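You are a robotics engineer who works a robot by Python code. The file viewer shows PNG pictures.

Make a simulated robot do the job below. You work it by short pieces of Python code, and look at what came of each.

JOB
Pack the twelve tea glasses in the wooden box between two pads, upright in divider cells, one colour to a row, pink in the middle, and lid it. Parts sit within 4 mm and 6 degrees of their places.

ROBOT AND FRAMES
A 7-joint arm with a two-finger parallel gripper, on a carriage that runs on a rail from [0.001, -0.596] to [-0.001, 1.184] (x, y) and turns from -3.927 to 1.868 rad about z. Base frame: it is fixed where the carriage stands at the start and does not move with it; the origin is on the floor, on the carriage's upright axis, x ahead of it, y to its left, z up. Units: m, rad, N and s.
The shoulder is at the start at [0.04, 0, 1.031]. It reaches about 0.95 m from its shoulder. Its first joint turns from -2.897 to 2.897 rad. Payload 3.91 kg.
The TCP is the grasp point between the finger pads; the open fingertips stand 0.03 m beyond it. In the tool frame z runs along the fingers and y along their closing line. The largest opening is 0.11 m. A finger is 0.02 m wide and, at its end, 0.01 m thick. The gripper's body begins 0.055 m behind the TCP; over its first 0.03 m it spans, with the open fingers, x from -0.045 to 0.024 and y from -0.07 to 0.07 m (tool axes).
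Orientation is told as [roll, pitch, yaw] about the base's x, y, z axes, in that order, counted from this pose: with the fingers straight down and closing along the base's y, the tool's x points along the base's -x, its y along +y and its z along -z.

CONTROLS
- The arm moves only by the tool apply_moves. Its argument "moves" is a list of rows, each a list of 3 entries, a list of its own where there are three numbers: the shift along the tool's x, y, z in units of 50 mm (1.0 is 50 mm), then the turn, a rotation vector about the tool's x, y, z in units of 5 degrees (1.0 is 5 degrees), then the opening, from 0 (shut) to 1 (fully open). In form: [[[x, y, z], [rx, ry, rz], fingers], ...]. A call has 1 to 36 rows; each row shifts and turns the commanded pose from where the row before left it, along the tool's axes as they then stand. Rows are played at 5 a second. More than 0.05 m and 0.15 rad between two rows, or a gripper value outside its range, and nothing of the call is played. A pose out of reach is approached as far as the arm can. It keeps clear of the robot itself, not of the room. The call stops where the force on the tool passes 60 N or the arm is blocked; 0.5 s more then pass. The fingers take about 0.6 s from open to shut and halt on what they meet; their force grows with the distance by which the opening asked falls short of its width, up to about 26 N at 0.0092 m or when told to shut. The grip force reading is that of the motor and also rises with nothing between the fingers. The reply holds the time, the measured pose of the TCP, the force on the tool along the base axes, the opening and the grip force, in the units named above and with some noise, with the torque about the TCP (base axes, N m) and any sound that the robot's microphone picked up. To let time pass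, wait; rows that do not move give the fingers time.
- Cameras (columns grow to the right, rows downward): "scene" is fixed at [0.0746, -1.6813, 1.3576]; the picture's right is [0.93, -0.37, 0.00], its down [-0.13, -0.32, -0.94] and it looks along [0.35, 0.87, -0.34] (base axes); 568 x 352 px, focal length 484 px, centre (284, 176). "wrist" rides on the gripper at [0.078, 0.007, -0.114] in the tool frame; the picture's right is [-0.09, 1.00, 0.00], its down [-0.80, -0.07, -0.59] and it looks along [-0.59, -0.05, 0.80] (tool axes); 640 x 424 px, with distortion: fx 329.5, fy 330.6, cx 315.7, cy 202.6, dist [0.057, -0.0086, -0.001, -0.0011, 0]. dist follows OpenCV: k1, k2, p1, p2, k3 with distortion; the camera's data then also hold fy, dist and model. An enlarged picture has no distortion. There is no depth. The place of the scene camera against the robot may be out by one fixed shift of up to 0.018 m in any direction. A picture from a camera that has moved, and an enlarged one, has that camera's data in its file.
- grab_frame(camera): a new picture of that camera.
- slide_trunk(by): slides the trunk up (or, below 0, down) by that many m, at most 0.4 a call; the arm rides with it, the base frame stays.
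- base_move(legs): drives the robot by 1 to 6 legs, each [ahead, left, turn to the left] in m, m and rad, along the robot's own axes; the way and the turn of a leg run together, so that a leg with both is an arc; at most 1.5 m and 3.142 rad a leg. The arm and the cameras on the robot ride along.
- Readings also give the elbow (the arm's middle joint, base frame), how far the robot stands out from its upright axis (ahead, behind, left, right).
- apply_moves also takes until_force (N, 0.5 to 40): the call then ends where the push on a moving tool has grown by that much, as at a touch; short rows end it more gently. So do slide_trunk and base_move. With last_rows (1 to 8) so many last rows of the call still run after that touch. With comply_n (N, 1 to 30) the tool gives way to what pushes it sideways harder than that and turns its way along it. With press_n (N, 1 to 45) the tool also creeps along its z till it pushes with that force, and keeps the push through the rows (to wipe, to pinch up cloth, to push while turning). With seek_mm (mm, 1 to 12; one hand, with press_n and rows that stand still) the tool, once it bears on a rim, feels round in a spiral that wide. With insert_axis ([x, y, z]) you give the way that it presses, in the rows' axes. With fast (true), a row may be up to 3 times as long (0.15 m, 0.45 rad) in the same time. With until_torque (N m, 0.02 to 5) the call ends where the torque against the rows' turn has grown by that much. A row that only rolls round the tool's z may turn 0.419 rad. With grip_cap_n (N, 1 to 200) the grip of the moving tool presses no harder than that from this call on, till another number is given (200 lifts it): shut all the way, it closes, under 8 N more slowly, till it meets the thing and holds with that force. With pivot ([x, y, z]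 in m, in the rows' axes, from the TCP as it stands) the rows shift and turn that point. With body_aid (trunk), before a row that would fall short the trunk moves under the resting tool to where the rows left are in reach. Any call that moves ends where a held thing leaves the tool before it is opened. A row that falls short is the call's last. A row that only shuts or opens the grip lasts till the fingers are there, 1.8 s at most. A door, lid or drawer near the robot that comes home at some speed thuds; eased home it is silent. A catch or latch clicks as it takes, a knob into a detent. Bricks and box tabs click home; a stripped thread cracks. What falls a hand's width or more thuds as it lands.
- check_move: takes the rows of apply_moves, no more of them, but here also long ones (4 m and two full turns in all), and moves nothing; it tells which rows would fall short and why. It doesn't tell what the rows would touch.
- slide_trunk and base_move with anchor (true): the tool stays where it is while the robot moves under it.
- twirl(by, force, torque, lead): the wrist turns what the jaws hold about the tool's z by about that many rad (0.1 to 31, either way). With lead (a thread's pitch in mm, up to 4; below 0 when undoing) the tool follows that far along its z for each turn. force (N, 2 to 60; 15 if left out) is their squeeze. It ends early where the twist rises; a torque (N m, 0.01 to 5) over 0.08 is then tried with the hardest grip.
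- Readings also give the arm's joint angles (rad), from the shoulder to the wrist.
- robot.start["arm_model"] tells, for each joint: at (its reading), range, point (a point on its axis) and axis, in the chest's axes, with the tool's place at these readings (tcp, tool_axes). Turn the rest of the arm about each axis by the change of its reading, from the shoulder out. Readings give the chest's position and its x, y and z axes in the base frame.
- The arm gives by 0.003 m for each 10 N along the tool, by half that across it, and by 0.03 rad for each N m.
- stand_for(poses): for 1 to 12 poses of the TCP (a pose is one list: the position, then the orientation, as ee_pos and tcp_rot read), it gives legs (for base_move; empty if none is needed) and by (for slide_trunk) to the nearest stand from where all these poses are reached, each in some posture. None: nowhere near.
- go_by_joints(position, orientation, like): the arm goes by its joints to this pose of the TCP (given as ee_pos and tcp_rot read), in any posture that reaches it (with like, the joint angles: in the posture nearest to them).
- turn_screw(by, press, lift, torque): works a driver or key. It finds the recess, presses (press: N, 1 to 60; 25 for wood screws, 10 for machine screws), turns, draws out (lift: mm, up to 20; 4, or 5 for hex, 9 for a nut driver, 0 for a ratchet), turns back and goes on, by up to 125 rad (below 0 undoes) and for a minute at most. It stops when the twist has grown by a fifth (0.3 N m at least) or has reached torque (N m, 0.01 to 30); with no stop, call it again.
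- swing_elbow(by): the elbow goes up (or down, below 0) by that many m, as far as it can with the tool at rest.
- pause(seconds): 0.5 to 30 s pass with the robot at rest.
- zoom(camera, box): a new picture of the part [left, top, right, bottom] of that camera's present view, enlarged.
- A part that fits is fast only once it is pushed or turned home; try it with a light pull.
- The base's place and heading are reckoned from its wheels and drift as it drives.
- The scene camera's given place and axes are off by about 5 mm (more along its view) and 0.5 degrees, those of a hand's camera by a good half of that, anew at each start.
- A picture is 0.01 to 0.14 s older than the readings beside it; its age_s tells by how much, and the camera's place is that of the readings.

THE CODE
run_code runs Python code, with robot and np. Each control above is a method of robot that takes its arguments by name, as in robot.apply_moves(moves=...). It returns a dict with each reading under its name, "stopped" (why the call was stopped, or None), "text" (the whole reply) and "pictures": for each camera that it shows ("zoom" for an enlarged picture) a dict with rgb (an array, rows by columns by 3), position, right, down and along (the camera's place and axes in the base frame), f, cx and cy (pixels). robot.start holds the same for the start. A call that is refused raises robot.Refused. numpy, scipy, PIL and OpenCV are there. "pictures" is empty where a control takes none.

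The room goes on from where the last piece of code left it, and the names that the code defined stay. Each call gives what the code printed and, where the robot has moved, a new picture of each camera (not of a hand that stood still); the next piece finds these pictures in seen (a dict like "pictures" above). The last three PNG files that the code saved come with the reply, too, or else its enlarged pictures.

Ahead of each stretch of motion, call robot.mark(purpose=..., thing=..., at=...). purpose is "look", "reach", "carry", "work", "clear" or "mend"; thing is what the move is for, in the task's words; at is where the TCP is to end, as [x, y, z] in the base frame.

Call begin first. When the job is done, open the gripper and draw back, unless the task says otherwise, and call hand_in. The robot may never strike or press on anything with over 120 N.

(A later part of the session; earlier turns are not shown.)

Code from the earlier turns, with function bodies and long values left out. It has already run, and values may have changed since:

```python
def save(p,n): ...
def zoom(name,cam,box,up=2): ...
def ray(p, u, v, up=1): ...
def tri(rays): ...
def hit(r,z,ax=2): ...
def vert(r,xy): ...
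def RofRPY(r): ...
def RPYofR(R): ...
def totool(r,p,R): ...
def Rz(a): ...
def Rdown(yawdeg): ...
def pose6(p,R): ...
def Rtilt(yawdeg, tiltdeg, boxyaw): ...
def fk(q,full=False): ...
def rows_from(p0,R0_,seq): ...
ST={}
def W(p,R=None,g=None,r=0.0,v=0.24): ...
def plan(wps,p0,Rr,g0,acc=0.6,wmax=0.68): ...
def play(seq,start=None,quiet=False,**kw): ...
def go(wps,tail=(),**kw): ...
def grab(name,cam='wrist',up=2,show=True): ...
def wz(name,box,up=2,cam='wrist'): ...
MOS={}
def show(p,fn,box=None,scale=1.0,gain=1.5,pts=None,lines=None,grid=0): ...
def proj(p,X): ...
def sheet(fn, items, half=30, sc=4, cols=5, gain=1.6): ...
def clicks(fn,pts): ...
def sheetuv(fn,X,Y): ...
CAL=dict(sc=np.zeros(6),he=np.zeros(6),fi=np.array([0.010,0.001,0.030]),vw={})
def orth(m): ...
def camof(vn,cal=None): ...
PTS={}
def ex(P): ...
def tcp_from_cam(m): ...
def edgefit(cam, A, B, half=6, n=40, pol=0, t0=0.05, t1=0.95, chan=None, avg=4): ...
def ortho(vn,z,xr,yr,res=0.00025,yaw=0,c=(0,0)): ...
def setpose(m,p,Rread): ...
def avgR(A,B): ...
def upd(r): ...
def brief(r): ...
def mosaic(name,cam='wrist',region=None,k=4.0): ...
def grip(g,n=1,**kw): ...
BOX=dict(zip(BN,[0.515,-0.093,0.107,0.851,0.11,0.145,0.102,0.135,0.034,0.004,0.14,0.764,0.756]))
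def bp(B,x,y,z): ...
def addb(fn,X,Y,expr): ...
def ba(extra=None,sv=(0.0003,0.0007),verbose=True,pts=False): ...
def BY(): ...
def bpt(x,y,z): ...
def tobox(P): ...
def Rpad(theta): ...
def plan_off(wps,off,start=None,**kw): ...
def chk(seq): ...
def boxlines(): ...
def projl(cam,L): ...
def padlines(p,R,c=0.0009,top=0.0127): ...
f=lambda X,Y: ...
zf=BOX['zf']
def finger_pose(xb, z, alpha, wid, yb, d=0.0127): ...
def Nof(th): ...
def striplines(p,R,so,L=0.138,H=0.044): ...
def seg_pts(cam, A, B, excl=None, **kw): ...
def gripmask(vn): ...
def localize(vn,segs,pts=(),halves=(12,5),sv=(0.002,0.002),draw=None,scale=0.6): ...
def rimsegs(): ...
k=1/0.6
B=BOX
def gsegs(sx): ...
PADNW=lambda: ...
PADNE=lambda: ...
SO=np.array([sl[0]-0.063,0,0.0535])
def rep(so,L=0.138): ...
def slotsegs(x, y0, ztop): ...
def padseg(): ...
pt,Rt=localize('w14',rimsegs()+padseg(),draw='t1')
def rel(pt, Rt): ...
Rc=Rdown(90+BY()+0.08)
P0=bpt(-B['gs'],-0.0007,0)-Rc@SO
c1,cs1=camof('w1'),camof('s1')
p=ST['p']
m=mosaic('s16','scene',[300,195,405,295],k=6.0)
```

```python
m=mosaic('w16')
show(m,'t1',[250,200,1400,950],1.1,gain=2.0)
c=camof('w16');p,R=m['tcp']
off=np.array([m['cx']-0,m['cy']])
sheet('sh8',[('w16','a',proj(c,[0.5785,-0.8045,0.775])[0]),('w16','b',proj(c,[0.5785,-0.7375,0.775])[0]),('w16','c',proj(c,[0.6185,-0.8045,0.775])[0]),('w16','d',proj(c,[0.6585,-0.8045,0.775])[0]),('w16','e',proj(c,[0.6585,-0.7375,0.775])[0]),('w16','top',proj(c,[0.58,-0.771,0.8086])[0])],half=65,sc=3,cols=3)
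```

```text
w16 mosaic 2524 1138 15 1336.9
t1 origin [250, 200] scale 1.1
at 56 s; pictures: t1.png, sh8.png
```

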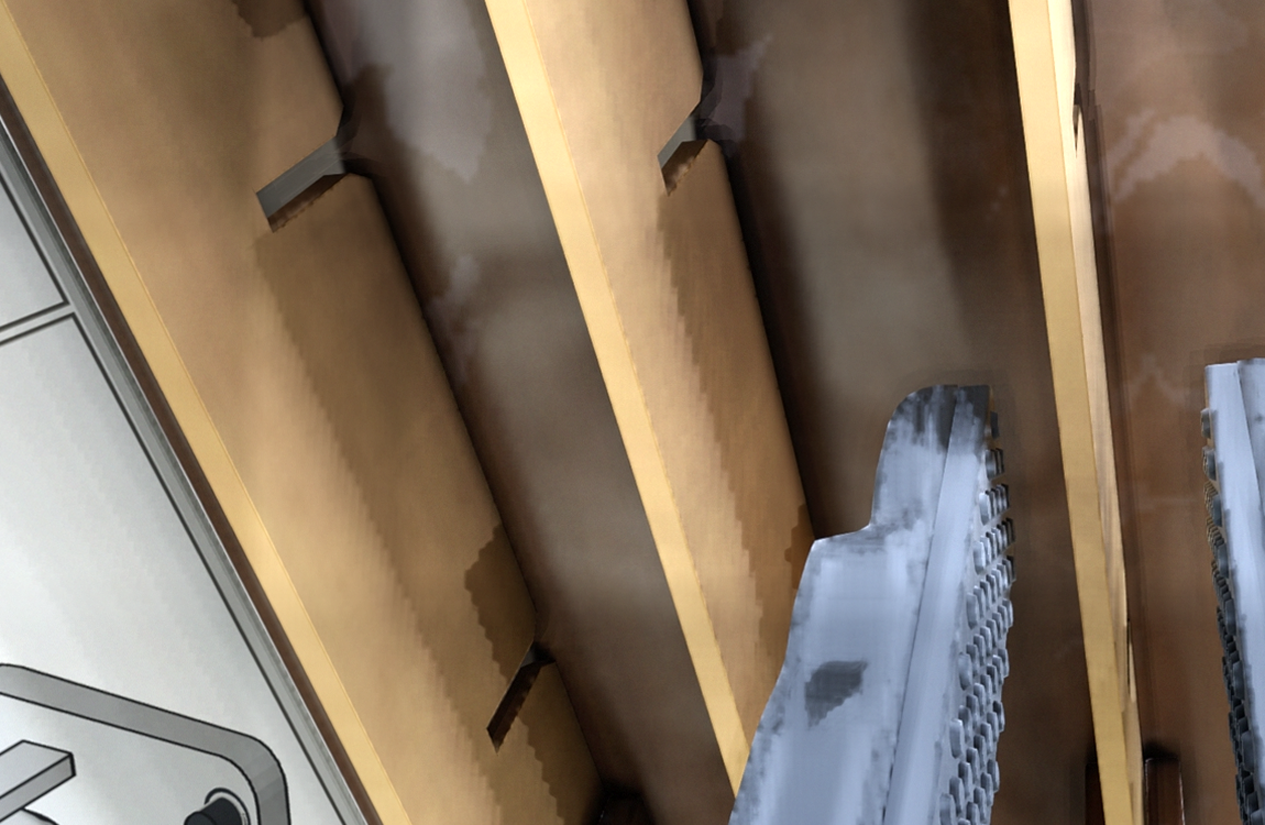

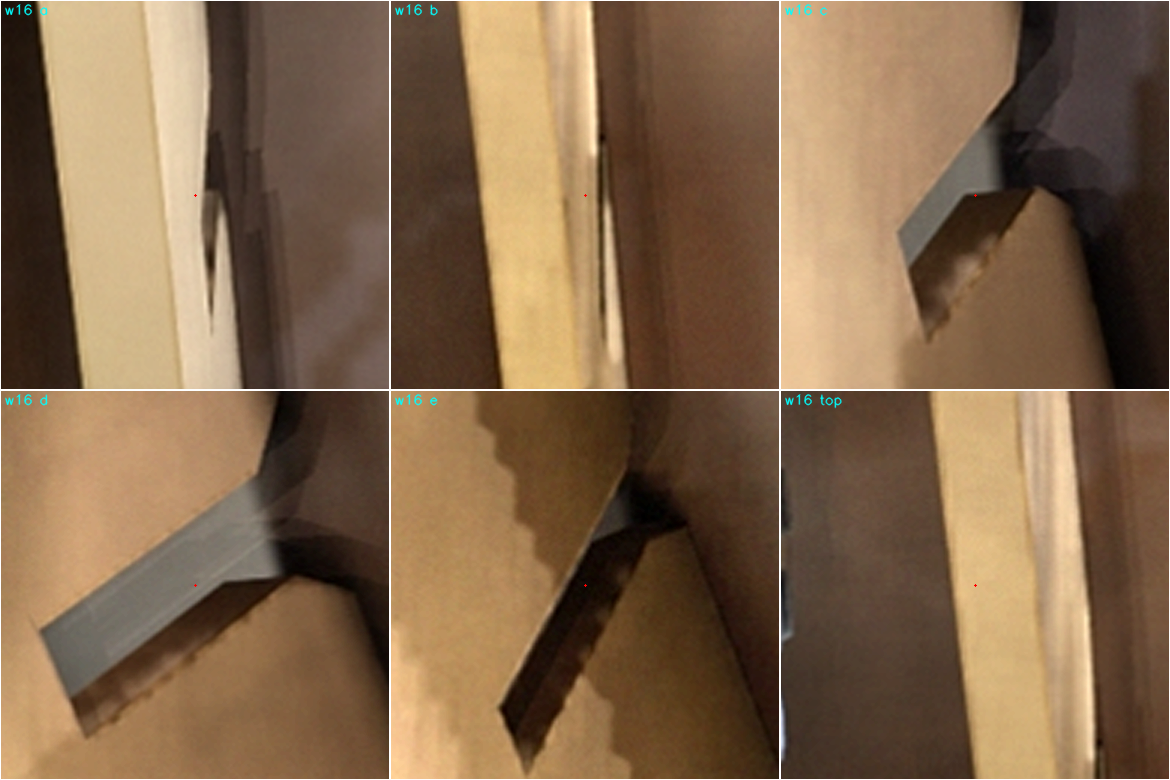

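```python
for lab,X,Y,x in [('s3 S slot top',39,629,0.6588),('',86,738,0.6588),('s3 N slot top',499,707,0.6588),('',527,776,0.6588),('s2 S',897,232,0.6188),('',928,343,0.6188)]:
    P_=hit(ray(c,*sheetuv('sh8',X,Y)[1]),x-0.0005,0);print(lab,P_,(R.T@(P_-p)*1e3).round(1))
print('top edges',[hit(ray(c,*sheetuv('sh8',X,Y)[1]),0.8086) for X,Y in [(955,586),(1032,586),(60,196),(163,196)]])
print('n',[hit(ray(c,250+X/1.1,200+Y/1.1),0.8086) for X,Y in [(486,0),(524,0),(0,75),(40,75)]])
for z in (0.786,0.787,0.788): print(z,hit(ray(c,*sheetuv('sh8',212,334)[1]),z),hit(ray(c,*sheetuv('sh8',928,343)[1]),z),hit(ray(c,*sheetuv('sh8',86,738)[1]),z),hit(ray(c,*sheetuv('sh8',527,776)[1]),z))
```

```text
s3 S slot top [ 0.6583 -0.8066  0.7864] [ 34.9 -80.5  33.2]
 [ 0.6583 -0.8026  0.7864] [ 30.9 -80.5  33.2]
s3 N slot top [ 0.6583 -0.739   0.7864] [-32.6 -80.6  33.1]
 [ 0.6583 -0.735   0.7865] [-36.6 -80.6  33. ]
s2 S [ 0.6183 -0.8064  0.7858] [ 34.7 -40.5  33.8]
 [ 0.6183 -0.8024  0.7856] [ 30.7 -40.5  34. ]
top edges [array([ 0.5807, -0.771 ,  0.8086]), array([ 0.578 , -0.7708,  0.8086]), array([ 0.5809, -0.8141,  0.8086]), array([ 0.5779, -0.8138,  0.8086])]
n [array([ 0.6208, -0.8256,  0.8086]), array([ 0.6179, -0.8254,  0.8086]), array([ 0.661 , -0.8237,  0.8086]), array([ 0.6579, -0.8234,  0.8086])]
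0.786 [ 0.5779 -0.8027  0.786 ] [ 0.6182 -0.8025  0.786 ] [ 0.6586 -0.8025  0.786 ] [ 0.6586 -0.7346  0.786 ]
0.787 [ 0.5778 -0.803   0.787 ] [ 0.6178 -0.8028  0.787 ] [ 0.6579 -0.8028  0.787 ] [ 0.658  -0.7354  0.787 ]
0.788 [ 0.5778 -0.8033  0.788 ] [ 0.6175 -0.8032  0.788 ] [ 0.6573 -0.8031  0.788 ] [ 0.6574 -0.7362  0.788 ]
at 56 s; pictures: none, as the robot has not moved
```

```python
p=ST['p']+[0.0016,0.0004,0]
play([(p,Rdown(90.0),0.1),(p,Rdown(90.0),0.0),(p,Rdown(90.0),0.0),(p,Rdown(90.0),0.0)])
SO=np.array([-0.0003,0,0.0555]);Rx=Rdown(BY())
P=bpt(0,-0.001,BOX['zr']+0.006)-Rx@SO
robot.mark(purpose='carry',thing='first short divider',at=[float(x) for x in bpt(0,0,zf+0.003)-Rx@SO])
p=ST['p']
r=go([W([p[0],p[1],0.935],r=0.06,v=0.15),W([0.535,-0.55,0.94],Rdown(65),r=0.1),W(P+[0,0,0.024],Rx,r=0.02),W(P,v=0.06)])
m=mosaic('w17');show(m,'t1',scale=0.6,lines=projl(camof('w17'),boxlines()))
m=mosaic('s17','scene',[186,125,286,195],k=6.0)
show(m,'t3',scale=2.2,lines=projl(camof('s17'),boxlines()[:2]+striplines(ST['p'],ST['R'],SO,0.099,0.045)))
```

```text
t 57.0 p [ 0.5802 -0.7707  0.819 ] cam-read [ 0.8 -1.9 -0.2] rpy [ 0.2   0.   89.71] F [-1.0, 0.0, 1.9] T [0.03, 0.01, 0.0] w 0.0019 gf 25.9 stopped None
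    mean force: [-0.5, -0.05, 1.74]
    joint angles: [0.969, 1.119, 0.752, 1.244, -0.777, 1.072, -1.714]
    rows 4 err mm [ 0.9  0.6 -0.4] deg [-0.    0.2  -0.29]
t 61.2 p [ 0.5136 -0.0941  0.9106] cam-read [ 1.  -1.2  0.8] rpy [-0.05  0.07  6.2 ] F [-0.2, 0.6, -0.1] T [-0.04, 0.0, 0.03] w 0.0019 gf 25.8 stopped None
    joint angles: [-0.218, 0.745, 0.579, 1.559, -0.463, 0.979, 0.824]
    rows 19 err mm [-0.4 -0.3 -2. ] deg [-0.05  0.06  0.1 ]
w17 mosaic 2524 1138 15 1336.9
t1 origin [0, 0] scale 0.6
s17 mosaic 601 420 4 2888.05
t3 origin [0, 0] scale 2.2
at 61 s; pictures: scene, wrist, t1.png, t3.png
```

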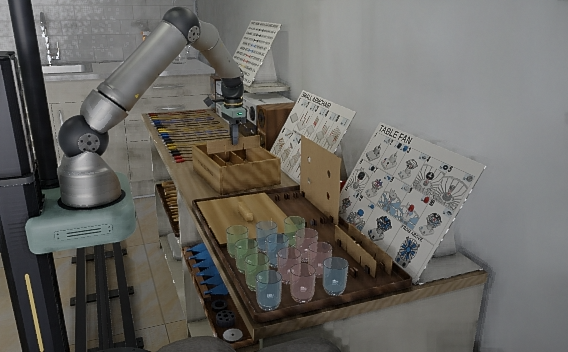

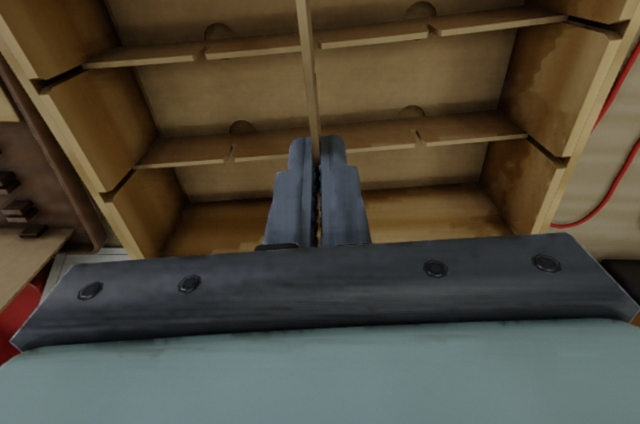

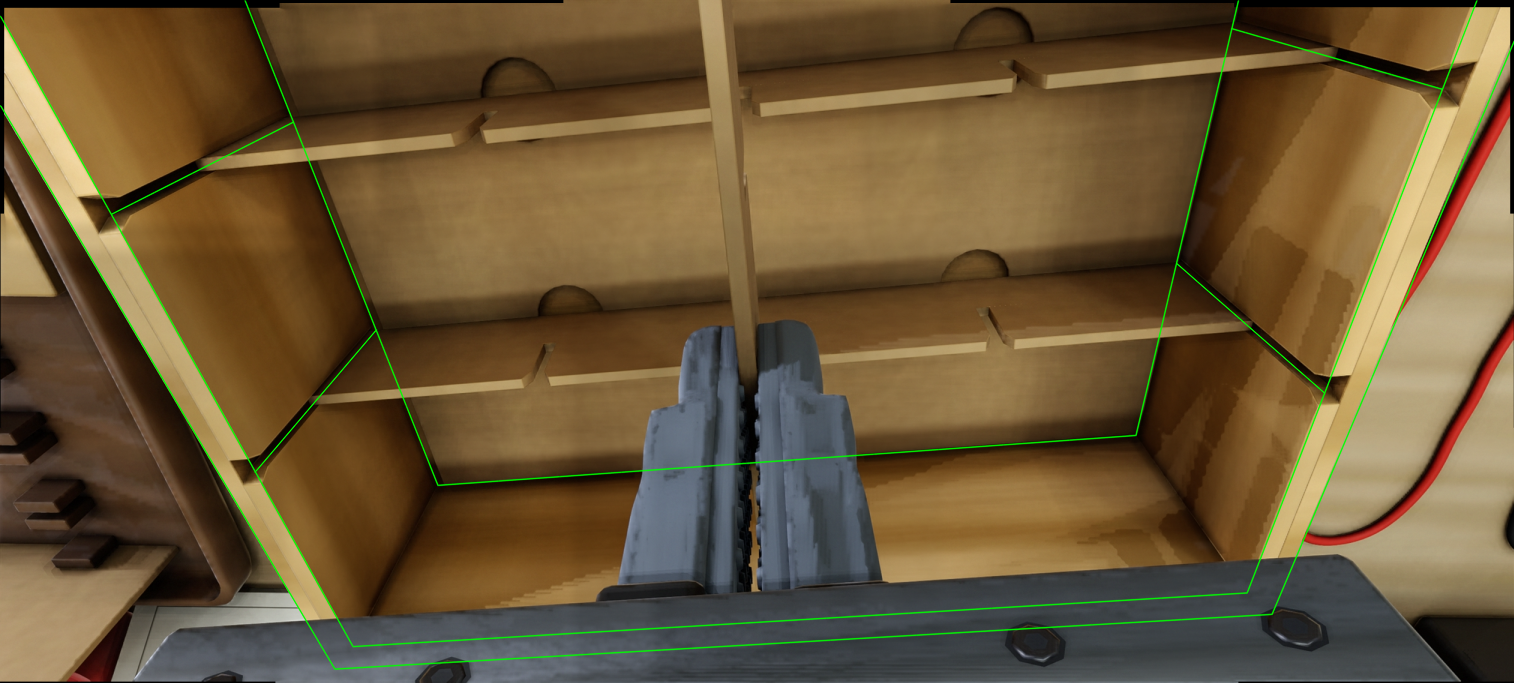

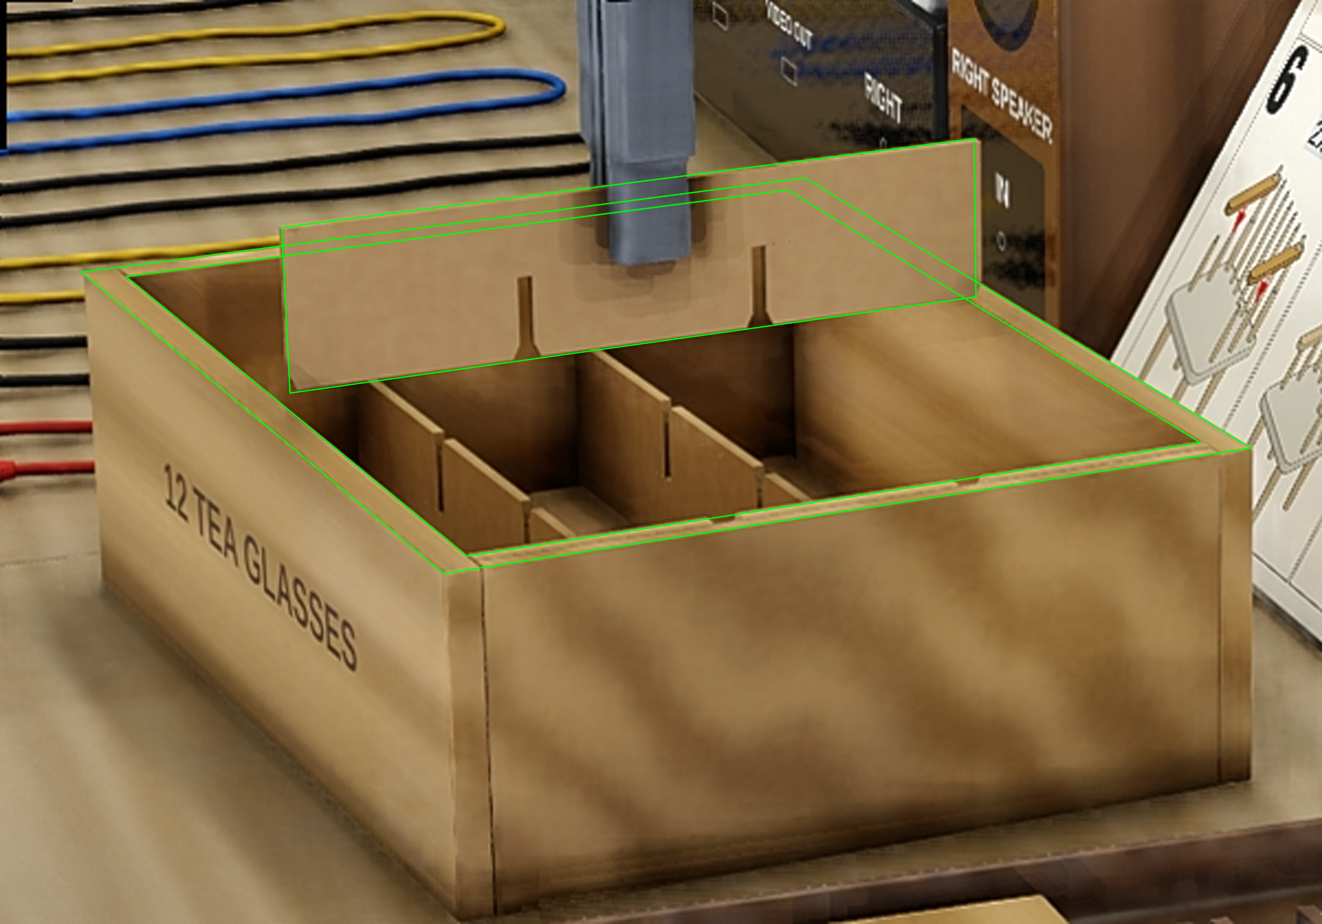

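```python
ZTOP=0.8148
def endsegs():
    B=BOX;return [(bpt(-0.095,y,B['zr']),bpt(0.095,y,B['zr']),0) for y in (B['ol'],B['il'],-B['il'],-B['ol'])]
def longsegs(): return [(bpt(x+d,-0.125,ZTOP),bpt(x+d,0.125,ZTOP),0) for x in(-B['gs'],B['gs']) for d in(-0.0015,0.0015)]
gm=[(sx*B['gs']+sd*B['gm'],sy*B['il']) for sx in(-1,1) for sy in(-1,1) for sd in(-1,1)]
c=camof('w17')
sheet('sh9',[('w17','g%d%d'%(sx,sy),proj(c,bpt(sx*B['gs'],sy*0.1365,B['zr']))[0]) for sx in(-1,1) for sy in(-1,1)]+[('w17','s%d%d'%(sx,sy),proj(c,bpt(sx*B['gs'],sy*0.067,ZTOP))[0]) for sx in(-1,1) for sy in(-1,1)]+[('w17','held',(745*k,180*k))],half=50,sc=3,cols=4)
```

```text
at 61 s; pictures: sh9.png
```

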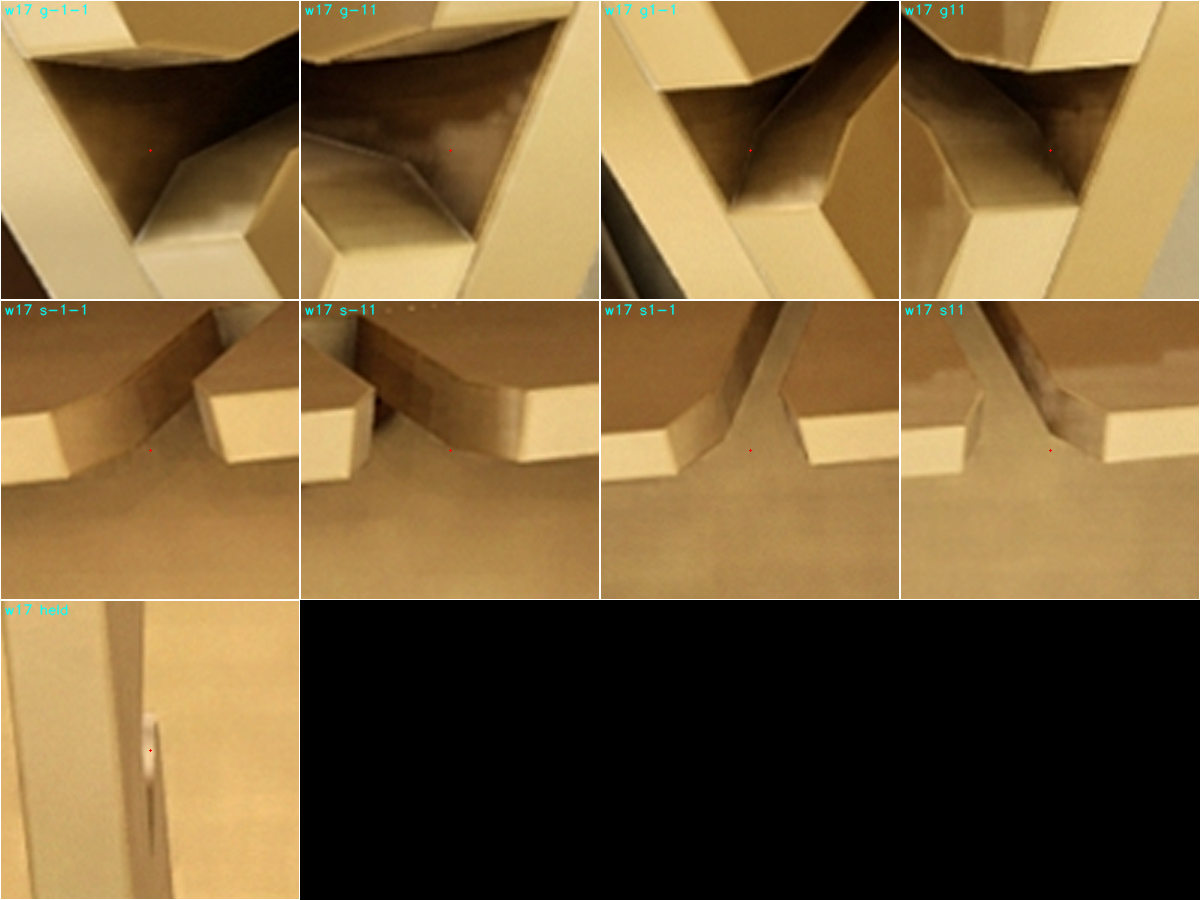

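```python
gp=[(135,44,-1,-1,-1),(244,235,-1,-1,1),(431,27,-1,1,-1),(342,253,-1,1,1),(751,81,1,-1,-1),(820,206,1,-1,1),(1031,70,1,1,-1),(973,209,1,1,1)]
pts=[(bpt(sx*B['gs']+sd*B['gm'],sy*B['il'],B['zr']),sheetuv('sh9',X,Y)[1]) for X,Y,sx,sy,sd in gp]
for X,Y,sx,sy,sd in [(30,58,-1,-1,-1),(136,244,-1,-1,1),(569,16,-1,1,-1),(474,241,-1,1,1),(662,90,1,-1,-1),(730,208,1,-1,1),(1136,63,1,1,-1),(1078,204,1,1,1)]:
    pts.append((bpt(sx*B['gs']+sd*B['gm'],sy*B['gl'],B['zr']),sheetuv('sh9',X,Y)[1]))
pt,Rt=localize('w17',endsegs(),pts=pts,sv=(0.002,0.003))
c=camof('w17')
for z in (0.8140,0.8150):
    print(z,[tobox(hit(ray(c,*sheetuv('sh9',(a[0]+b[0])/2,(a[1]+b[1])/2)[1]),z))[:2] for a,b in [((59,444),(220,429)),((353,442),(521,426)),((673,451),(806,440)),((963,448),(1106,437))]])
c0=camof('w17',dict(CAL,vw={}));print('held slot',hit(totool(ray(c0,*sheetuv('sh9',152,858)[1]),*MOS['w17']['tcp']),0.033)*1e3)
print(tobox(pt+Rt@SO),np.degrees(RPYofR(Rt)))
cs=camof('s17')
for uv in [(525,277),(759,246),(281,228),(979,140)]:
    r_=ray(cs,*uv,2.2);X=hit(totool(r_,pt,Rt),-0.0015,1);print((X*1e3).round(1))
```

```text
w17 corr [ 0.3   0.05  0.31  1.51  0.63 -0.78] sd [0.11 0.29 0.05 1.69 1.34 0.75] res [(-0.7, 0.2, 23), (1.1, 0.6, 24), (-0.8, 0.7, 24), (1.1, 0.1, 24), (3.5, 0.6, 2), (-1.4, 1.1, 2), (-0.1, 2.4, 2), (-0.7, 1.0, 2), (1.0, 0.3, 2), (-1.2, 0.7, 2), (-0.9, 1.6, 2), (0.6, 0.1, 2), (-0.2, 1.0, 2), (-1.6, 0.0, 2), (-1.1, 1.9, 2), (-0.4, 1.6, 2), (-0.7, 0.8, 2), (0.2, 1.0, 2), (-0.3, 0.2, 2), (-0.2, 1.0, 2)]
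0.814 [array([-0.0338, -0.0675]), array([-0.0338,  0.0669]), array([ 0.034 , -0.0677]), array([0.034 , 0.0666])]
0.815 [array([-0.034 , -0.0671]), array([-0.034 ,  0.0666]), array([ 0.0334, -0.0674]), array([0.0335, 0.0663])]
held slot [31.7074  1.4718 33.    ]
[-0.0002 -0.0012  0.8554] [0.044  0.093  6.1525]
[33.1 -1.5 32.5]
[-34.1  -1.5  32.5]
[99.7 -1.5 10.6]
[-99.7  -1.5  10.8]
at 61 s; pictures: none, as the robot has not moved
```

```python
SO=np.array([-0.0002,0,0.0555]);rel(pt,Rt);Rx=Rdown(BY())
P0=bpt(0,-0.0004,0)-Rx@SO
r=go([W(P0+[0,0,0.848],Rx,v=0.04),W(P0+[0,0,zf+0.003-0.0015],Rx,v=0.04)],until_force=5.0)
print(tobox(ST['p']+ST['R']@SO))
m=mosaic('s18','scene',[186,125,286,195],k=6.0);show(m,'t2',scale=1.8,lines=projl(camof('s18'),boxlines()[:2]))
```

```text
t 65.0 p [ 0.5133 -0.0948  0.825 ] cam-read [ 0.7 -0.2  0.3] rpy [ 0.01 -0.05  6.28] F [1.0, -0.2, 0.3] T [0.0, -0.07, -0.05] w 0.0019 gf 26.2 stopped None
    joint angles: [-0.267, 0.869, 0.499, 1.588, -0.522, 0.82, 0.864]
    rows 11 err mm [-0.7 -1.6  0.8] deg [ 0.01 -0.04  0.18]
[-0.0008 -0.0019  0.7695]
s18 mosaic 601 420 4 2888.05
t2 origin [0, 0] scale 1.8
at 65 s; pictures: scene, wrist, t2.png
```

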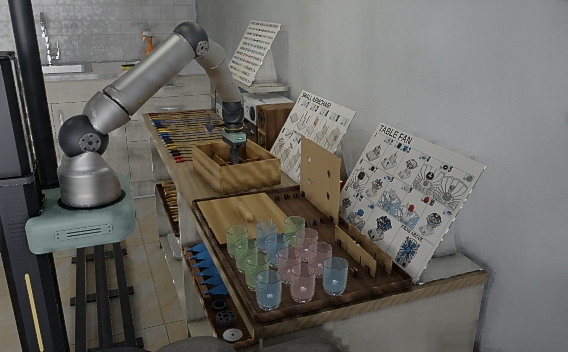

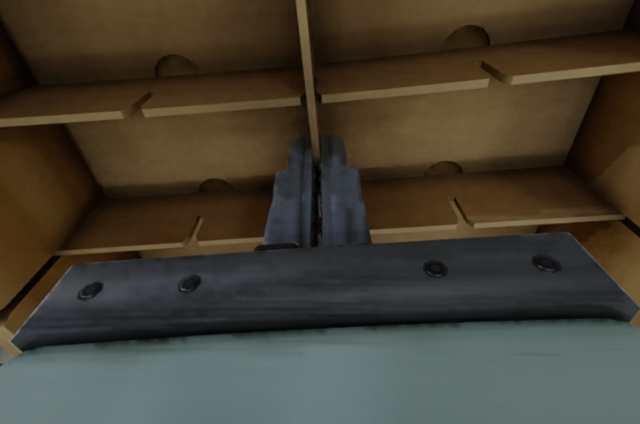

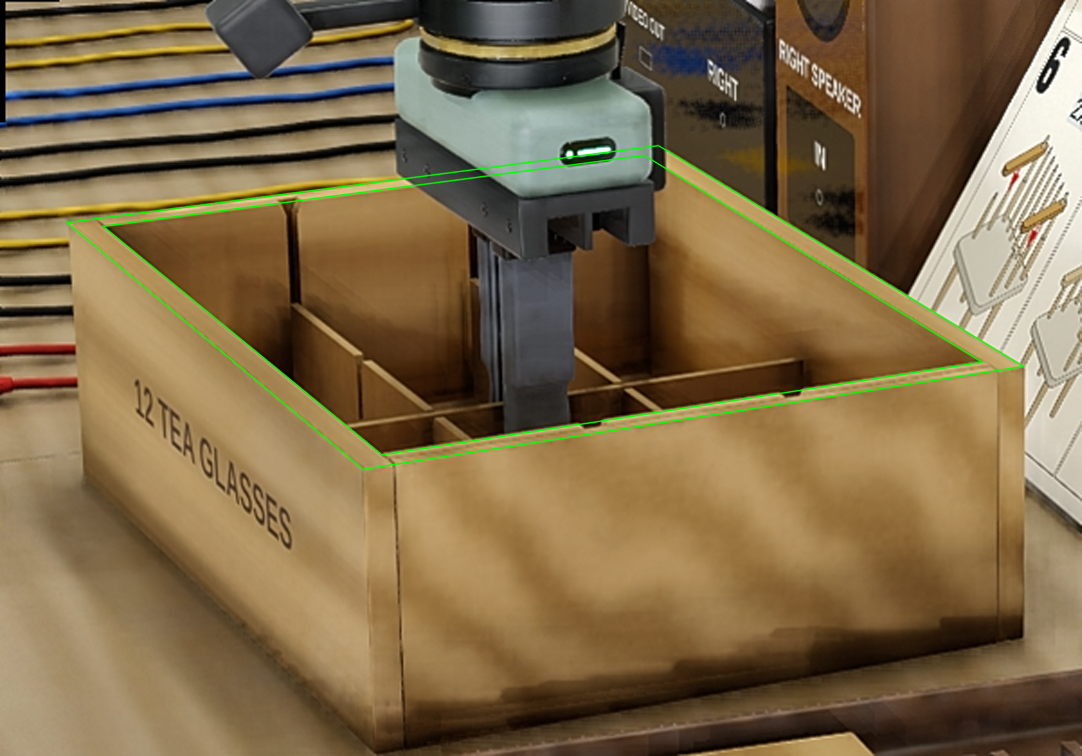

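```python
cs0=camof(dict(robot.start['pictures']['scene'],cam='scene'))
print('poster',[hit(ray(cs0,*uv),-0.921,1) for uv in [(415,283),(486,166)]])
robot.mark(purpose='clear',thing='first short divider',at=[float(ST['p'][0]),float(ST['p'][1]),0.92])
grip(0.17)
def reach_short(x,name):
    robot.mark(purpose='reach',thing=name,at=[x,-0.771,0.8187])
    p=ST['p']
    return go([W([p[0],p[1],0.925],r=0.045),W([0.535,-0.66,0.92],Rdown(80),0.19,r=0.1),W([x,-0.771,0.90],Rdown(90),r=0.035),W([x,-0.771,0.8187],v=0.1)])
reach_short(0.6194,'second short divider')
def look_short(vn,x):
    m=mosaic(vn);c=camof(vn)
    sheet('sh8',[(vn,'a',proj(c,[x-0.0015,-0.8045,0.778])[0]),(vn,'top',proj(c,[x,-0.771,0.8086])[0]),(vn,'d',proj(c,[0.658,-0.8045,0.778])[0])],half=65,sc=3,cols=3)
look_short('w19',0.6194)
```

```text
poster [array([ 0.6912, -0.921 ,  0.7662]), array([ 0.8437, -0.921 ,  1.0235])]
t 65.7 p [ 0.5133 -0.0948  0.8251] cam-read [ 0.6 -0.3  0.3] rpy [ 0.01 -0.06  6.28] F [-0.5, -0.2, 0.7] T [0.01, 0.0, 0.02] w 0.0186 gf 0.2 stopped None
    mean force: [0.02, -0.22, 0.12]
    joint angles: [-0.267, 0.867, 0.499, 1.588, -0.522, 0.82, 0.864]
    rows 1 err mm [0.  0.  0.1] deg [ 0.   -0.01  0.  ]
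t 70.3 p [ 0.6177 -0.77    0.8189] cam-read [-1.6 -1.3  0.4] rpy [ 0.   -0.05 89.97] F [0.2, 0.2, 0.9] T [-0.05, 0.0, 0.04] w 0.02 gf 0.0 stopped None
    joint angles: [0.892, 1.19, 0.763, 1.07, -0.78, 1.148, -1.744]
    rows 21 err mm [-1.7  1.   0.2] deg [ 0.05  0.   -0.03]
w19 mosaic 2524 1138 15 1336.9
at 70 s; pictures: scene, wrist, sh8.png
```

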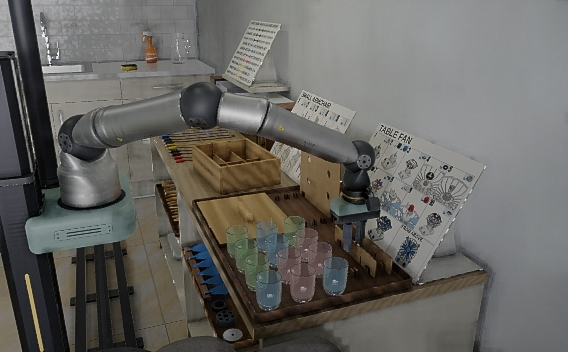

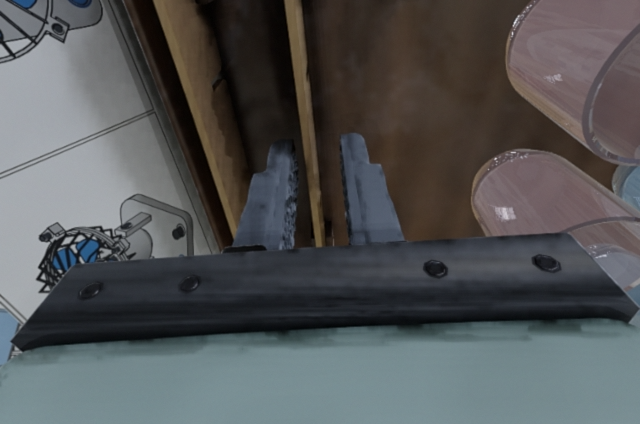

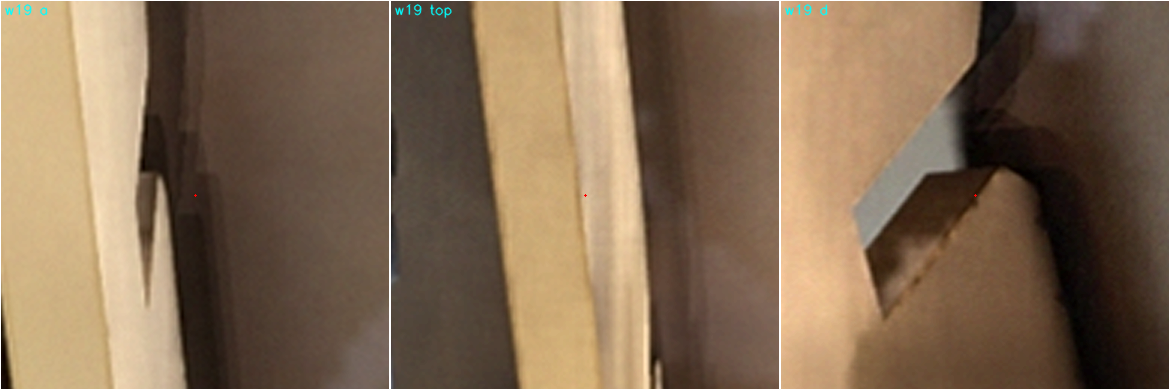

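```python
def short_offset(vn,top,slot):
    c=camof(vn);p,R=MOS[vn]['tcp']
    T=np.mean([hit(ray(c,*sheetuv('sh8',*q)[1]),0.8086) for q in top],0);S=hit(ray(c,*sheetuv('sh8',*slot)[1]),0.7866)
    d=np.array([T[0],S[1]+0.0317,p[2]])-p;print('strip - tcp',d*1e3);return d
d=short_offset('w19',[(496,196),(580,196)],(148,310))
def pinch(d):
    p=ST['p']+d
    play([(p,Rdown(90.0),0.1),(p,Rdown(90.0),0.0),(p,Rdown(90.0),0.0),(p,Rdown(90.0),0.0)])
pinch(d*[0.85,0.85,0])
def carry_short(yb,name,vn):
    P=bpt(0,yb,BOX['zr']+0.006)-Rx@SO
    robot.mark(purpose='carry',thing=name,at=[float(x) for x in bpt(0,yb,zf+0.003)-Rx@SO])
    p=ST['p']
    go([W([p[0],p[1],0.93],r=0.05,v=0.15),W([0.535,-0.70,0.935],Rdown(84),r=0.08),W(P+[0,0,0.024],Rx,r=0.02),W(P,v=0.06)])
    m=mosaic('w'+vn);m=mosaic('s'+vn,'scene',[186,125,286,195],k=6.0)
    show(m,'t3',scale=2.2,lines=projl(camof('s'+vn),boxlines()[:2]+striplines(ST['p'],ST['R'],SO,0.0997,0.045)))
carry_short(0.0665,'second short divider','20')
ZTOP=0.8147
pt,Rt=localize('w20',endsegs()+longsegs(),sv=(0.002,0.003),halves=(9,5),draw='t1')
print(tobox(pt+Rt@SO),np.degrees(RPYofR(Rt)))
```

```text
strip - tcp [ 3.353  -1.4413  0.    ]
t 71.2 p [ 0.6199 -0.772   0.8188] cam-read [ 1.4 -1.2  1.4] rpy [-0.   -0.08 89.91] F [0.1, -1.4, 1.4] T [0.01, 0.01, -0.01] w 0.0021 gf 25.8 stopped None
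    mean force: [0.25, -0.33, 0.32]
    joint angles: [0.885, 1.199, 0.763, 1.047, -0.778, 1.157, -1.751]
    rows 4 err mm [-0.7 -0.8 -0.1] deg [ 0.08 -0.   -0.09]
t 75.9 p [ 0.5069 -0.0269  0.9113] cam-read [-1.4 -1.5 -0.5] rpy [-0.08  0.11  6.22] F [0.6, -0.9, -0.2] T [-0.01, 0.0, 0.01] w 0.0021 gf 26.1 stopped None
    joint angles: [-0.346, 0.833, 0.586, 1.4, -0.489, 1.059, 0.908]
    rows 21 err mm [ 0.  -0.2 -1.3] deg [-0.09  0.1   0.11]
w20 mosaic 2524 1138 15 1336.9
s20 mosaic 601 420 4 2888.05
t3 origin [0, 0] scale 2.2
w20 corr [ 0.39  0.08 -0.04  1.36  1.62  1.14] sd [0.23 0.34 0.37 2.13 2.77 0.83] res [(-0.2, 0.9, 24), (0.1, 0.6, 24), (-0.9, 0.6, 23), (0.9, 0.4, 25), (0.2, 1.3, 25), (0.2, 0.9, 25), (-0.6, 1.1, 20), (-0.4, 0.7, 20)]
t1 origin [0, 0] scale 0.6
[0.0002 0.0663 0.8558] [0.0094 0.1914 6.2814]
at 76 s; pictures: scene, wrist, t3.png, t1.png
```

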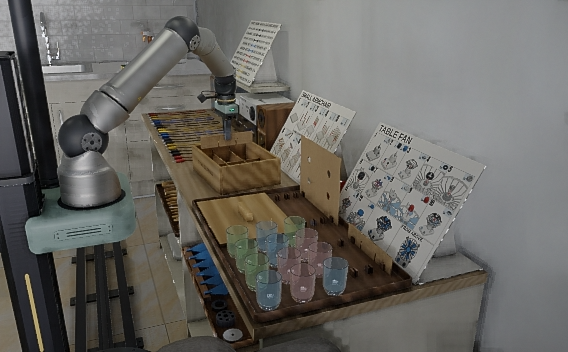

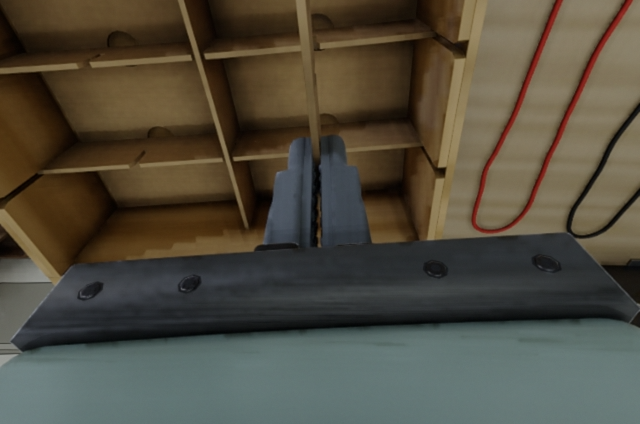

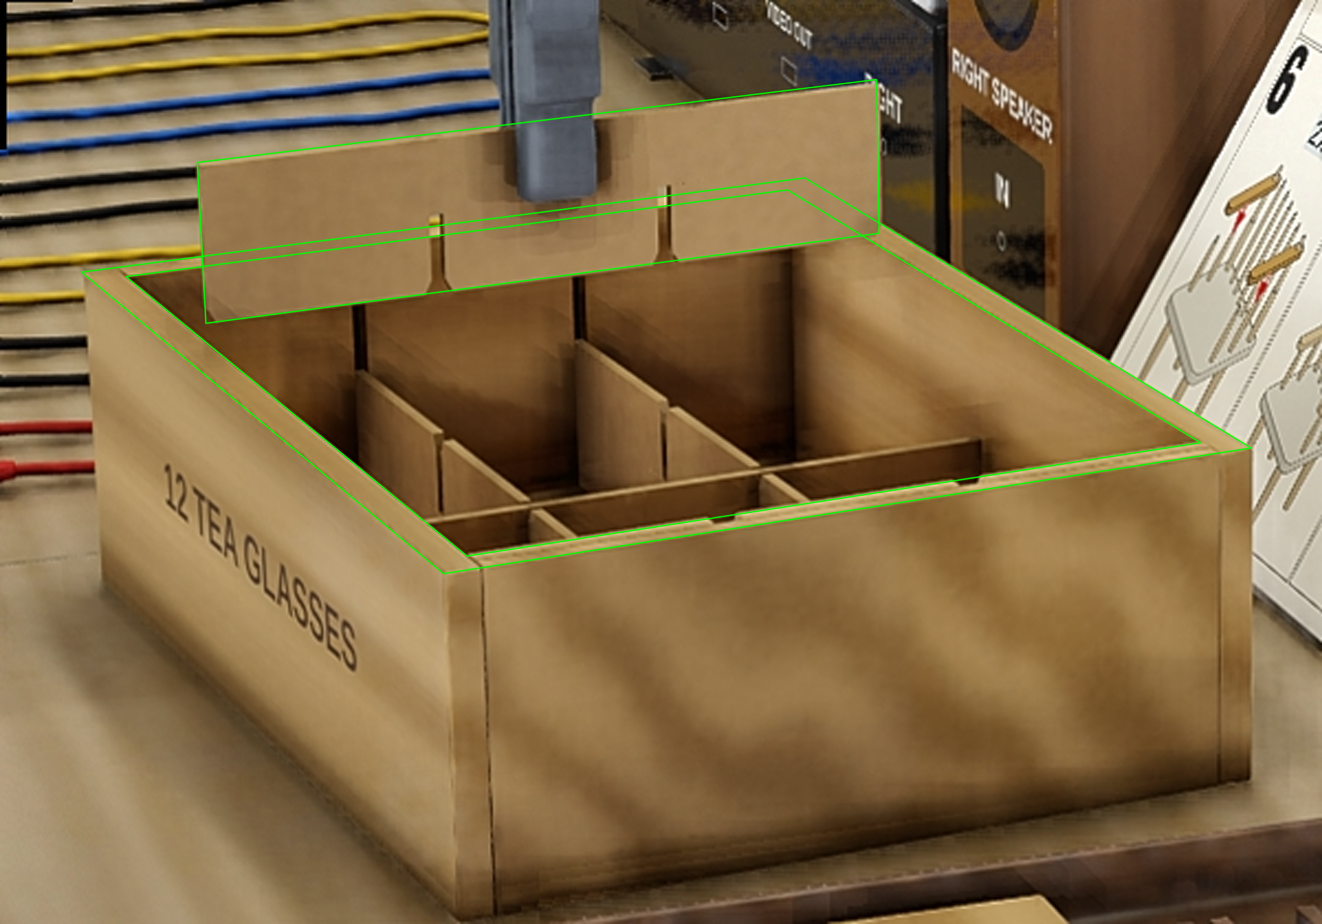

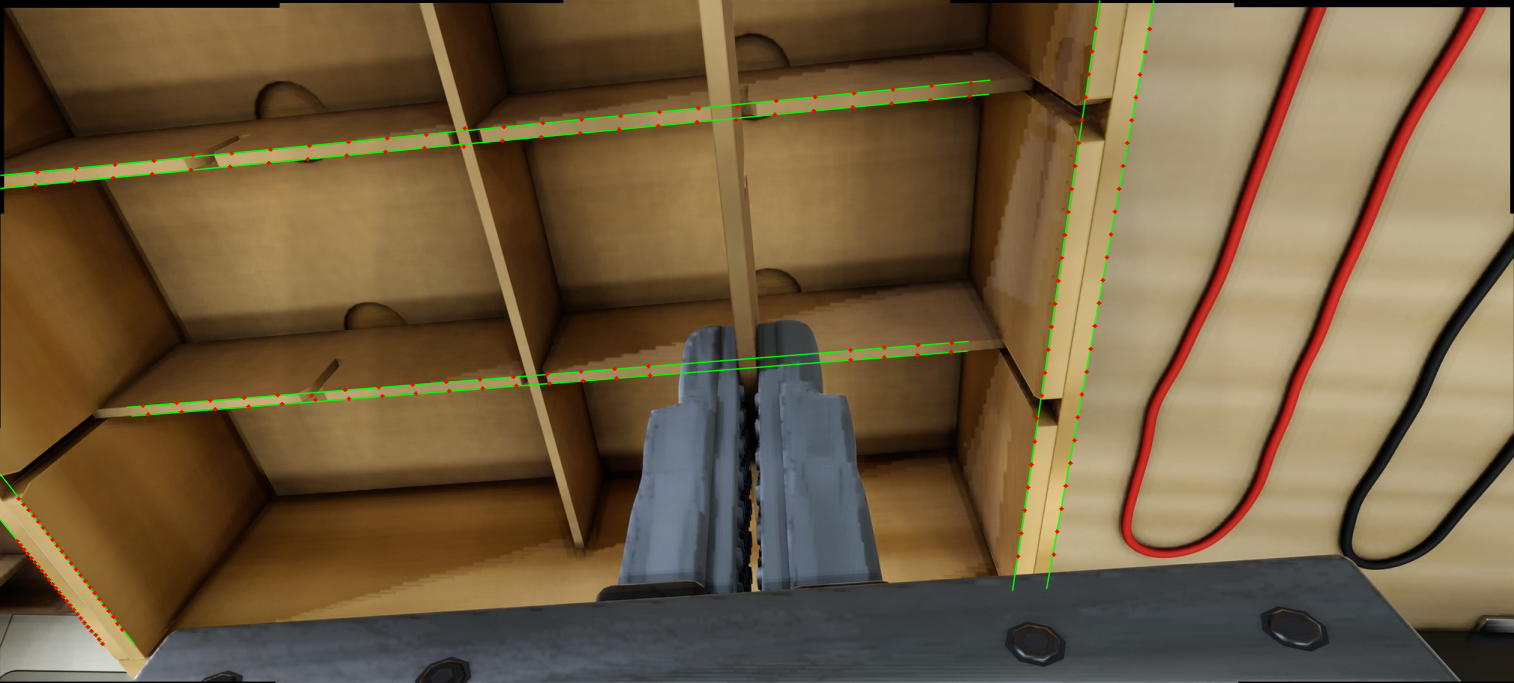

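```python
print(tobox(hit(ray(camof('w20'),756,107,0.6),ZTOP)))
def insert_short(pt,Rt,yb):
    rel(pt,Rt);P0=bpt(0,yb,0)-Rx@SO
    r=go([W(P0+[0,0,0.848],Rx,v=0.04),W(P0+[0,0,zf+0.003-0.0015],Rx,v=0.04)],until_force=5.0)
    print(tobox(ST['p']+ST['R']@SO))
    m=mosaic('sx','scene',[186,125,286,195],k=6.0);show(m,'t2',scale=1.5,lines=projl(camof('sx'),boxlines()[:2]))
insert_short(pt,Rt,0.0667)
```

```text
[-0.0342  0.0701  0.8147]
t 80.2 p [ 0.5095 -0.0259  0.8245] cam-read [-3.1 -0.8  2. ] rpy [-0.43 -0.25  5.78] F [0.1, 0.8, 0.5] T [0.0, 0.08, 0.01] w 0.0021 gf 26.3 stopped stopped in row 11: the force on the tool changed by as much as was asked; the commanded pose now lies on the row's line, as far along as the tool got
    joint angles: [-0.391, 0.949, 0.511, 1.424, -0.538, 0.909, 0.949]
    stopped in row 11: the force on the tool changed by as much as was asked; the commanded pose now lies on the row's line, as far along as the tool got
    rows 11 err mm [2.6 0.6 0.3] deg [-0.41 -0.29 -0.32]
[0.0029 0.0666 0.769 ]
sx mosaic 601 420 4 2888.05
t2 origin [0, 0] scale 1.5
at 80 s; pictures: scene, wrist, t2.png
```

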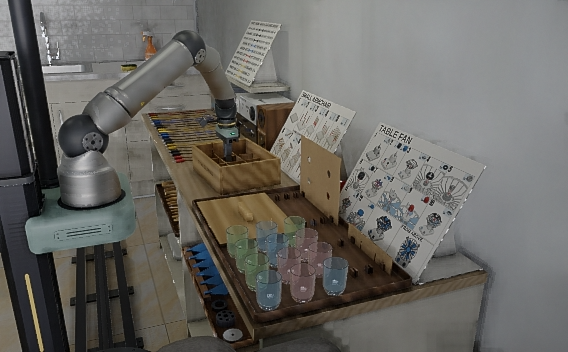

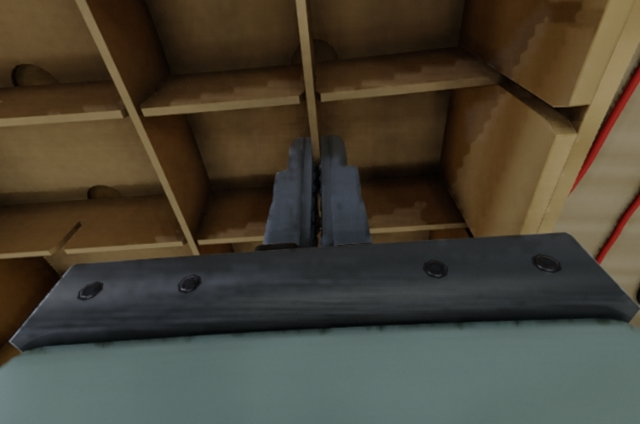

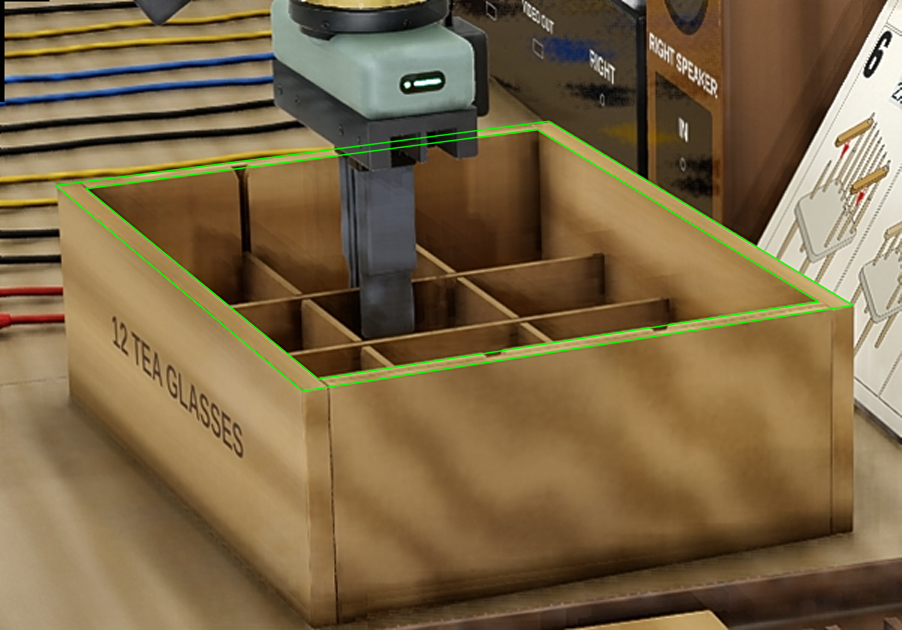

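```python
CB=np.array([-0.0001,-0.00135,-0.0001])
def upd(r):
    g=robot.grab_frame(camera='wrist')['pictures']['wrist']
    pc,Rc=tcp_from_cam(g);pr=np.array(r['ee_pos']);ST['p']=0.6*pr+0.4*(pc-CB);ST['R']=avgR(RofRPY(r['tcp_rot']),Rc);ST['r']=r;ST['pc']=pc
    r['camp']=pc;r['camR']=Rc
    return r
robot.mark(purpose='clear',thing='second short divider',at=[float(ST['p'][0]),float(ST['p'][1]),0.92])
grip(0.17)
reach_short(0.660,'third short divider')
look_short('w21',0.660)
```

```text
t 80.5 p [ 0.5083 -0.0257  0.8253] cam-read [-1.9 -1.   1.1] rpy [-0.43 -0.23  5.78] F [1.0, -0.1, -0.4] T [-0.03, 0.02, -0.04] w 0.019 gf 0.1 stopped None
    mean force: [0.23, -0.19, -0.24]
    joint angles: [-0.391, 0.949, 0.511, 1.424, -0.538, 0.911, 0.949]
    rows 1 err mm [-1.2  0.2  0.8] deg [-0.    0.02  0.  ]
t 85.5 p [ 0.6616 -0.7717  0.8157] cam-read [-0.1 -1.3  0. ] rpy [ 0.   -0.23 90.32] F [0.1, 0.2, 0.0] T [-0.01, -0.01, -0.02] w 0.0205 gf 0.1 stopped None
    joint angles: [0.761, 1.311, 0.747, 0.763, -0.757, 1.264, -1.831]
    rows 23 err mm [ 1.6 -0.7 -3. ] deg [0.23 0.   0.32]
w21 mosaic 2524 1138 15 1336.9
at 86 s; pictures: scene, wrist, sh8.png
```

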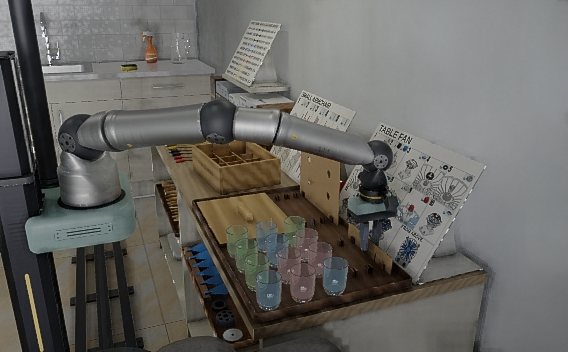

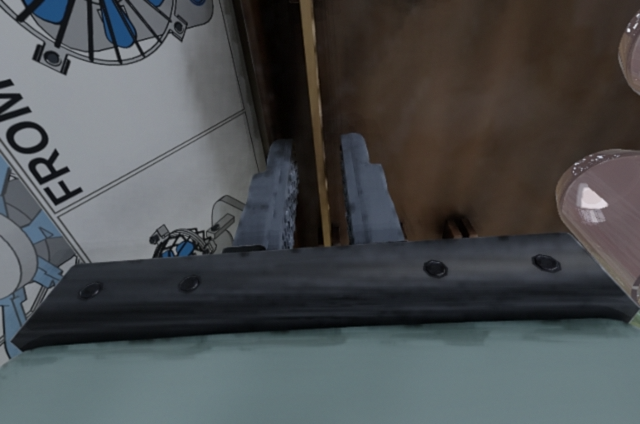

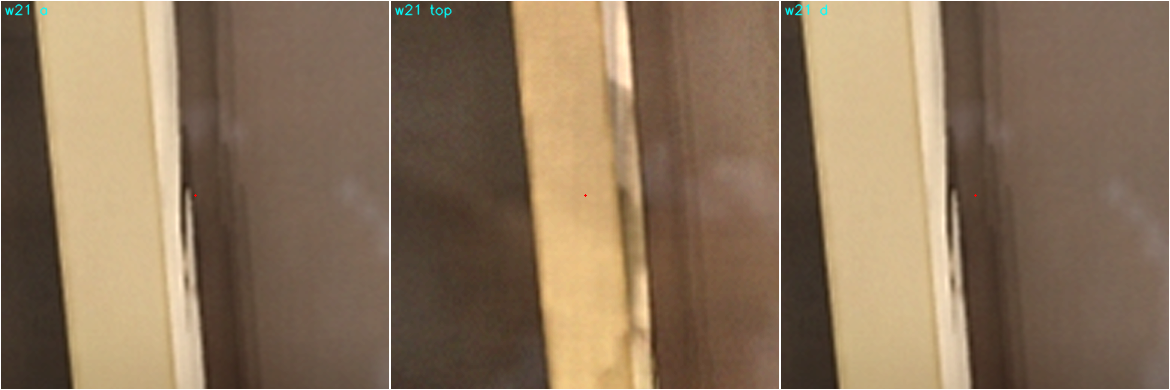

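```python
d=short_offset('w21',[(531,196),(619,196)],(190,334))
pinch(d*[0.85,0.85,0])
SO=np.array([0,0,0.0555-(0.819-ST['p'][2])]);print(SO)
carry_short(-0.0674,'third short divider','22')
pt,Rt=localize('w22',endsegs()+longsegs(),sv=(0.002,0.003),halves=(9,5),draw='t1')
print(tobox(pt+Rt@SO),np.degrees(RPYofR(Rt)))
```

```text
strip - tcp [-1.2584  1.0614  0.    ]
t 86.4 p [ 0.6599 -0.77    0.8159] cam-read [ 0.6 -2.5 -0.3] rpy [-0.05 -0.18 89.81] F [0.1, 0.0, 0.0] T [0.03, -0.03, 0.03] w 0.0021 gf 25.9 stopped None
    mean force: [0.11, 0.11, 0.07]
    joint angles: [0.766, 1.302, 0.745, 0.785, -0.756, 1.253, -1.813]
    rows 4 err mm [-0.6  0.9  0.2] deg [ 0.18 -0.05 -0.19]
[0.     0.     0.0524]
t 90.7 p [ 0.5204 -0.158   0.909 ] cam-read [ 0.1 -0.3  0.9] rpy [0.08 0.06 6.11] F [0.4, -0.7, -0.1] T [0.02, -0.03, -0.02] w 0.0021 gf 25.5 stopped None
    joint angles: [-0.079, 0.691, 0.593, 1.677, -0.461, 0.92, 0.737]
    rows 19 err mm [-1.   1.8 -0.5] deg [0.07 0.07 0.01]
w22 mosaic 2524 1138 15 1336.9
s22 mosaic 601 420 4 2888.05
t3 origin [0, 0] scale 2.2
w22 corr [-0.33 -0.6   0.02 -0.43 -1.38  1.99] sd [0.21 0.37 0.38 2.22 2.72 0.86] res [(-0.1, 0.0, 25), (-0.9, 1.1, 24), (0.8, 0.3, 24), (0.3, 1.0, 25), (0.5, 0.8, 25), (-0.6, 0.1, 21), (-0.3, 0.7, 20)]
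t1 origin [0, 0] scale 0.6
[-0.0011 -0.066   0.8566] [ 0.0455 -0.0164  6.2257]
at 91 s; pictures: scene, wrist, t3.png, t1.png
```

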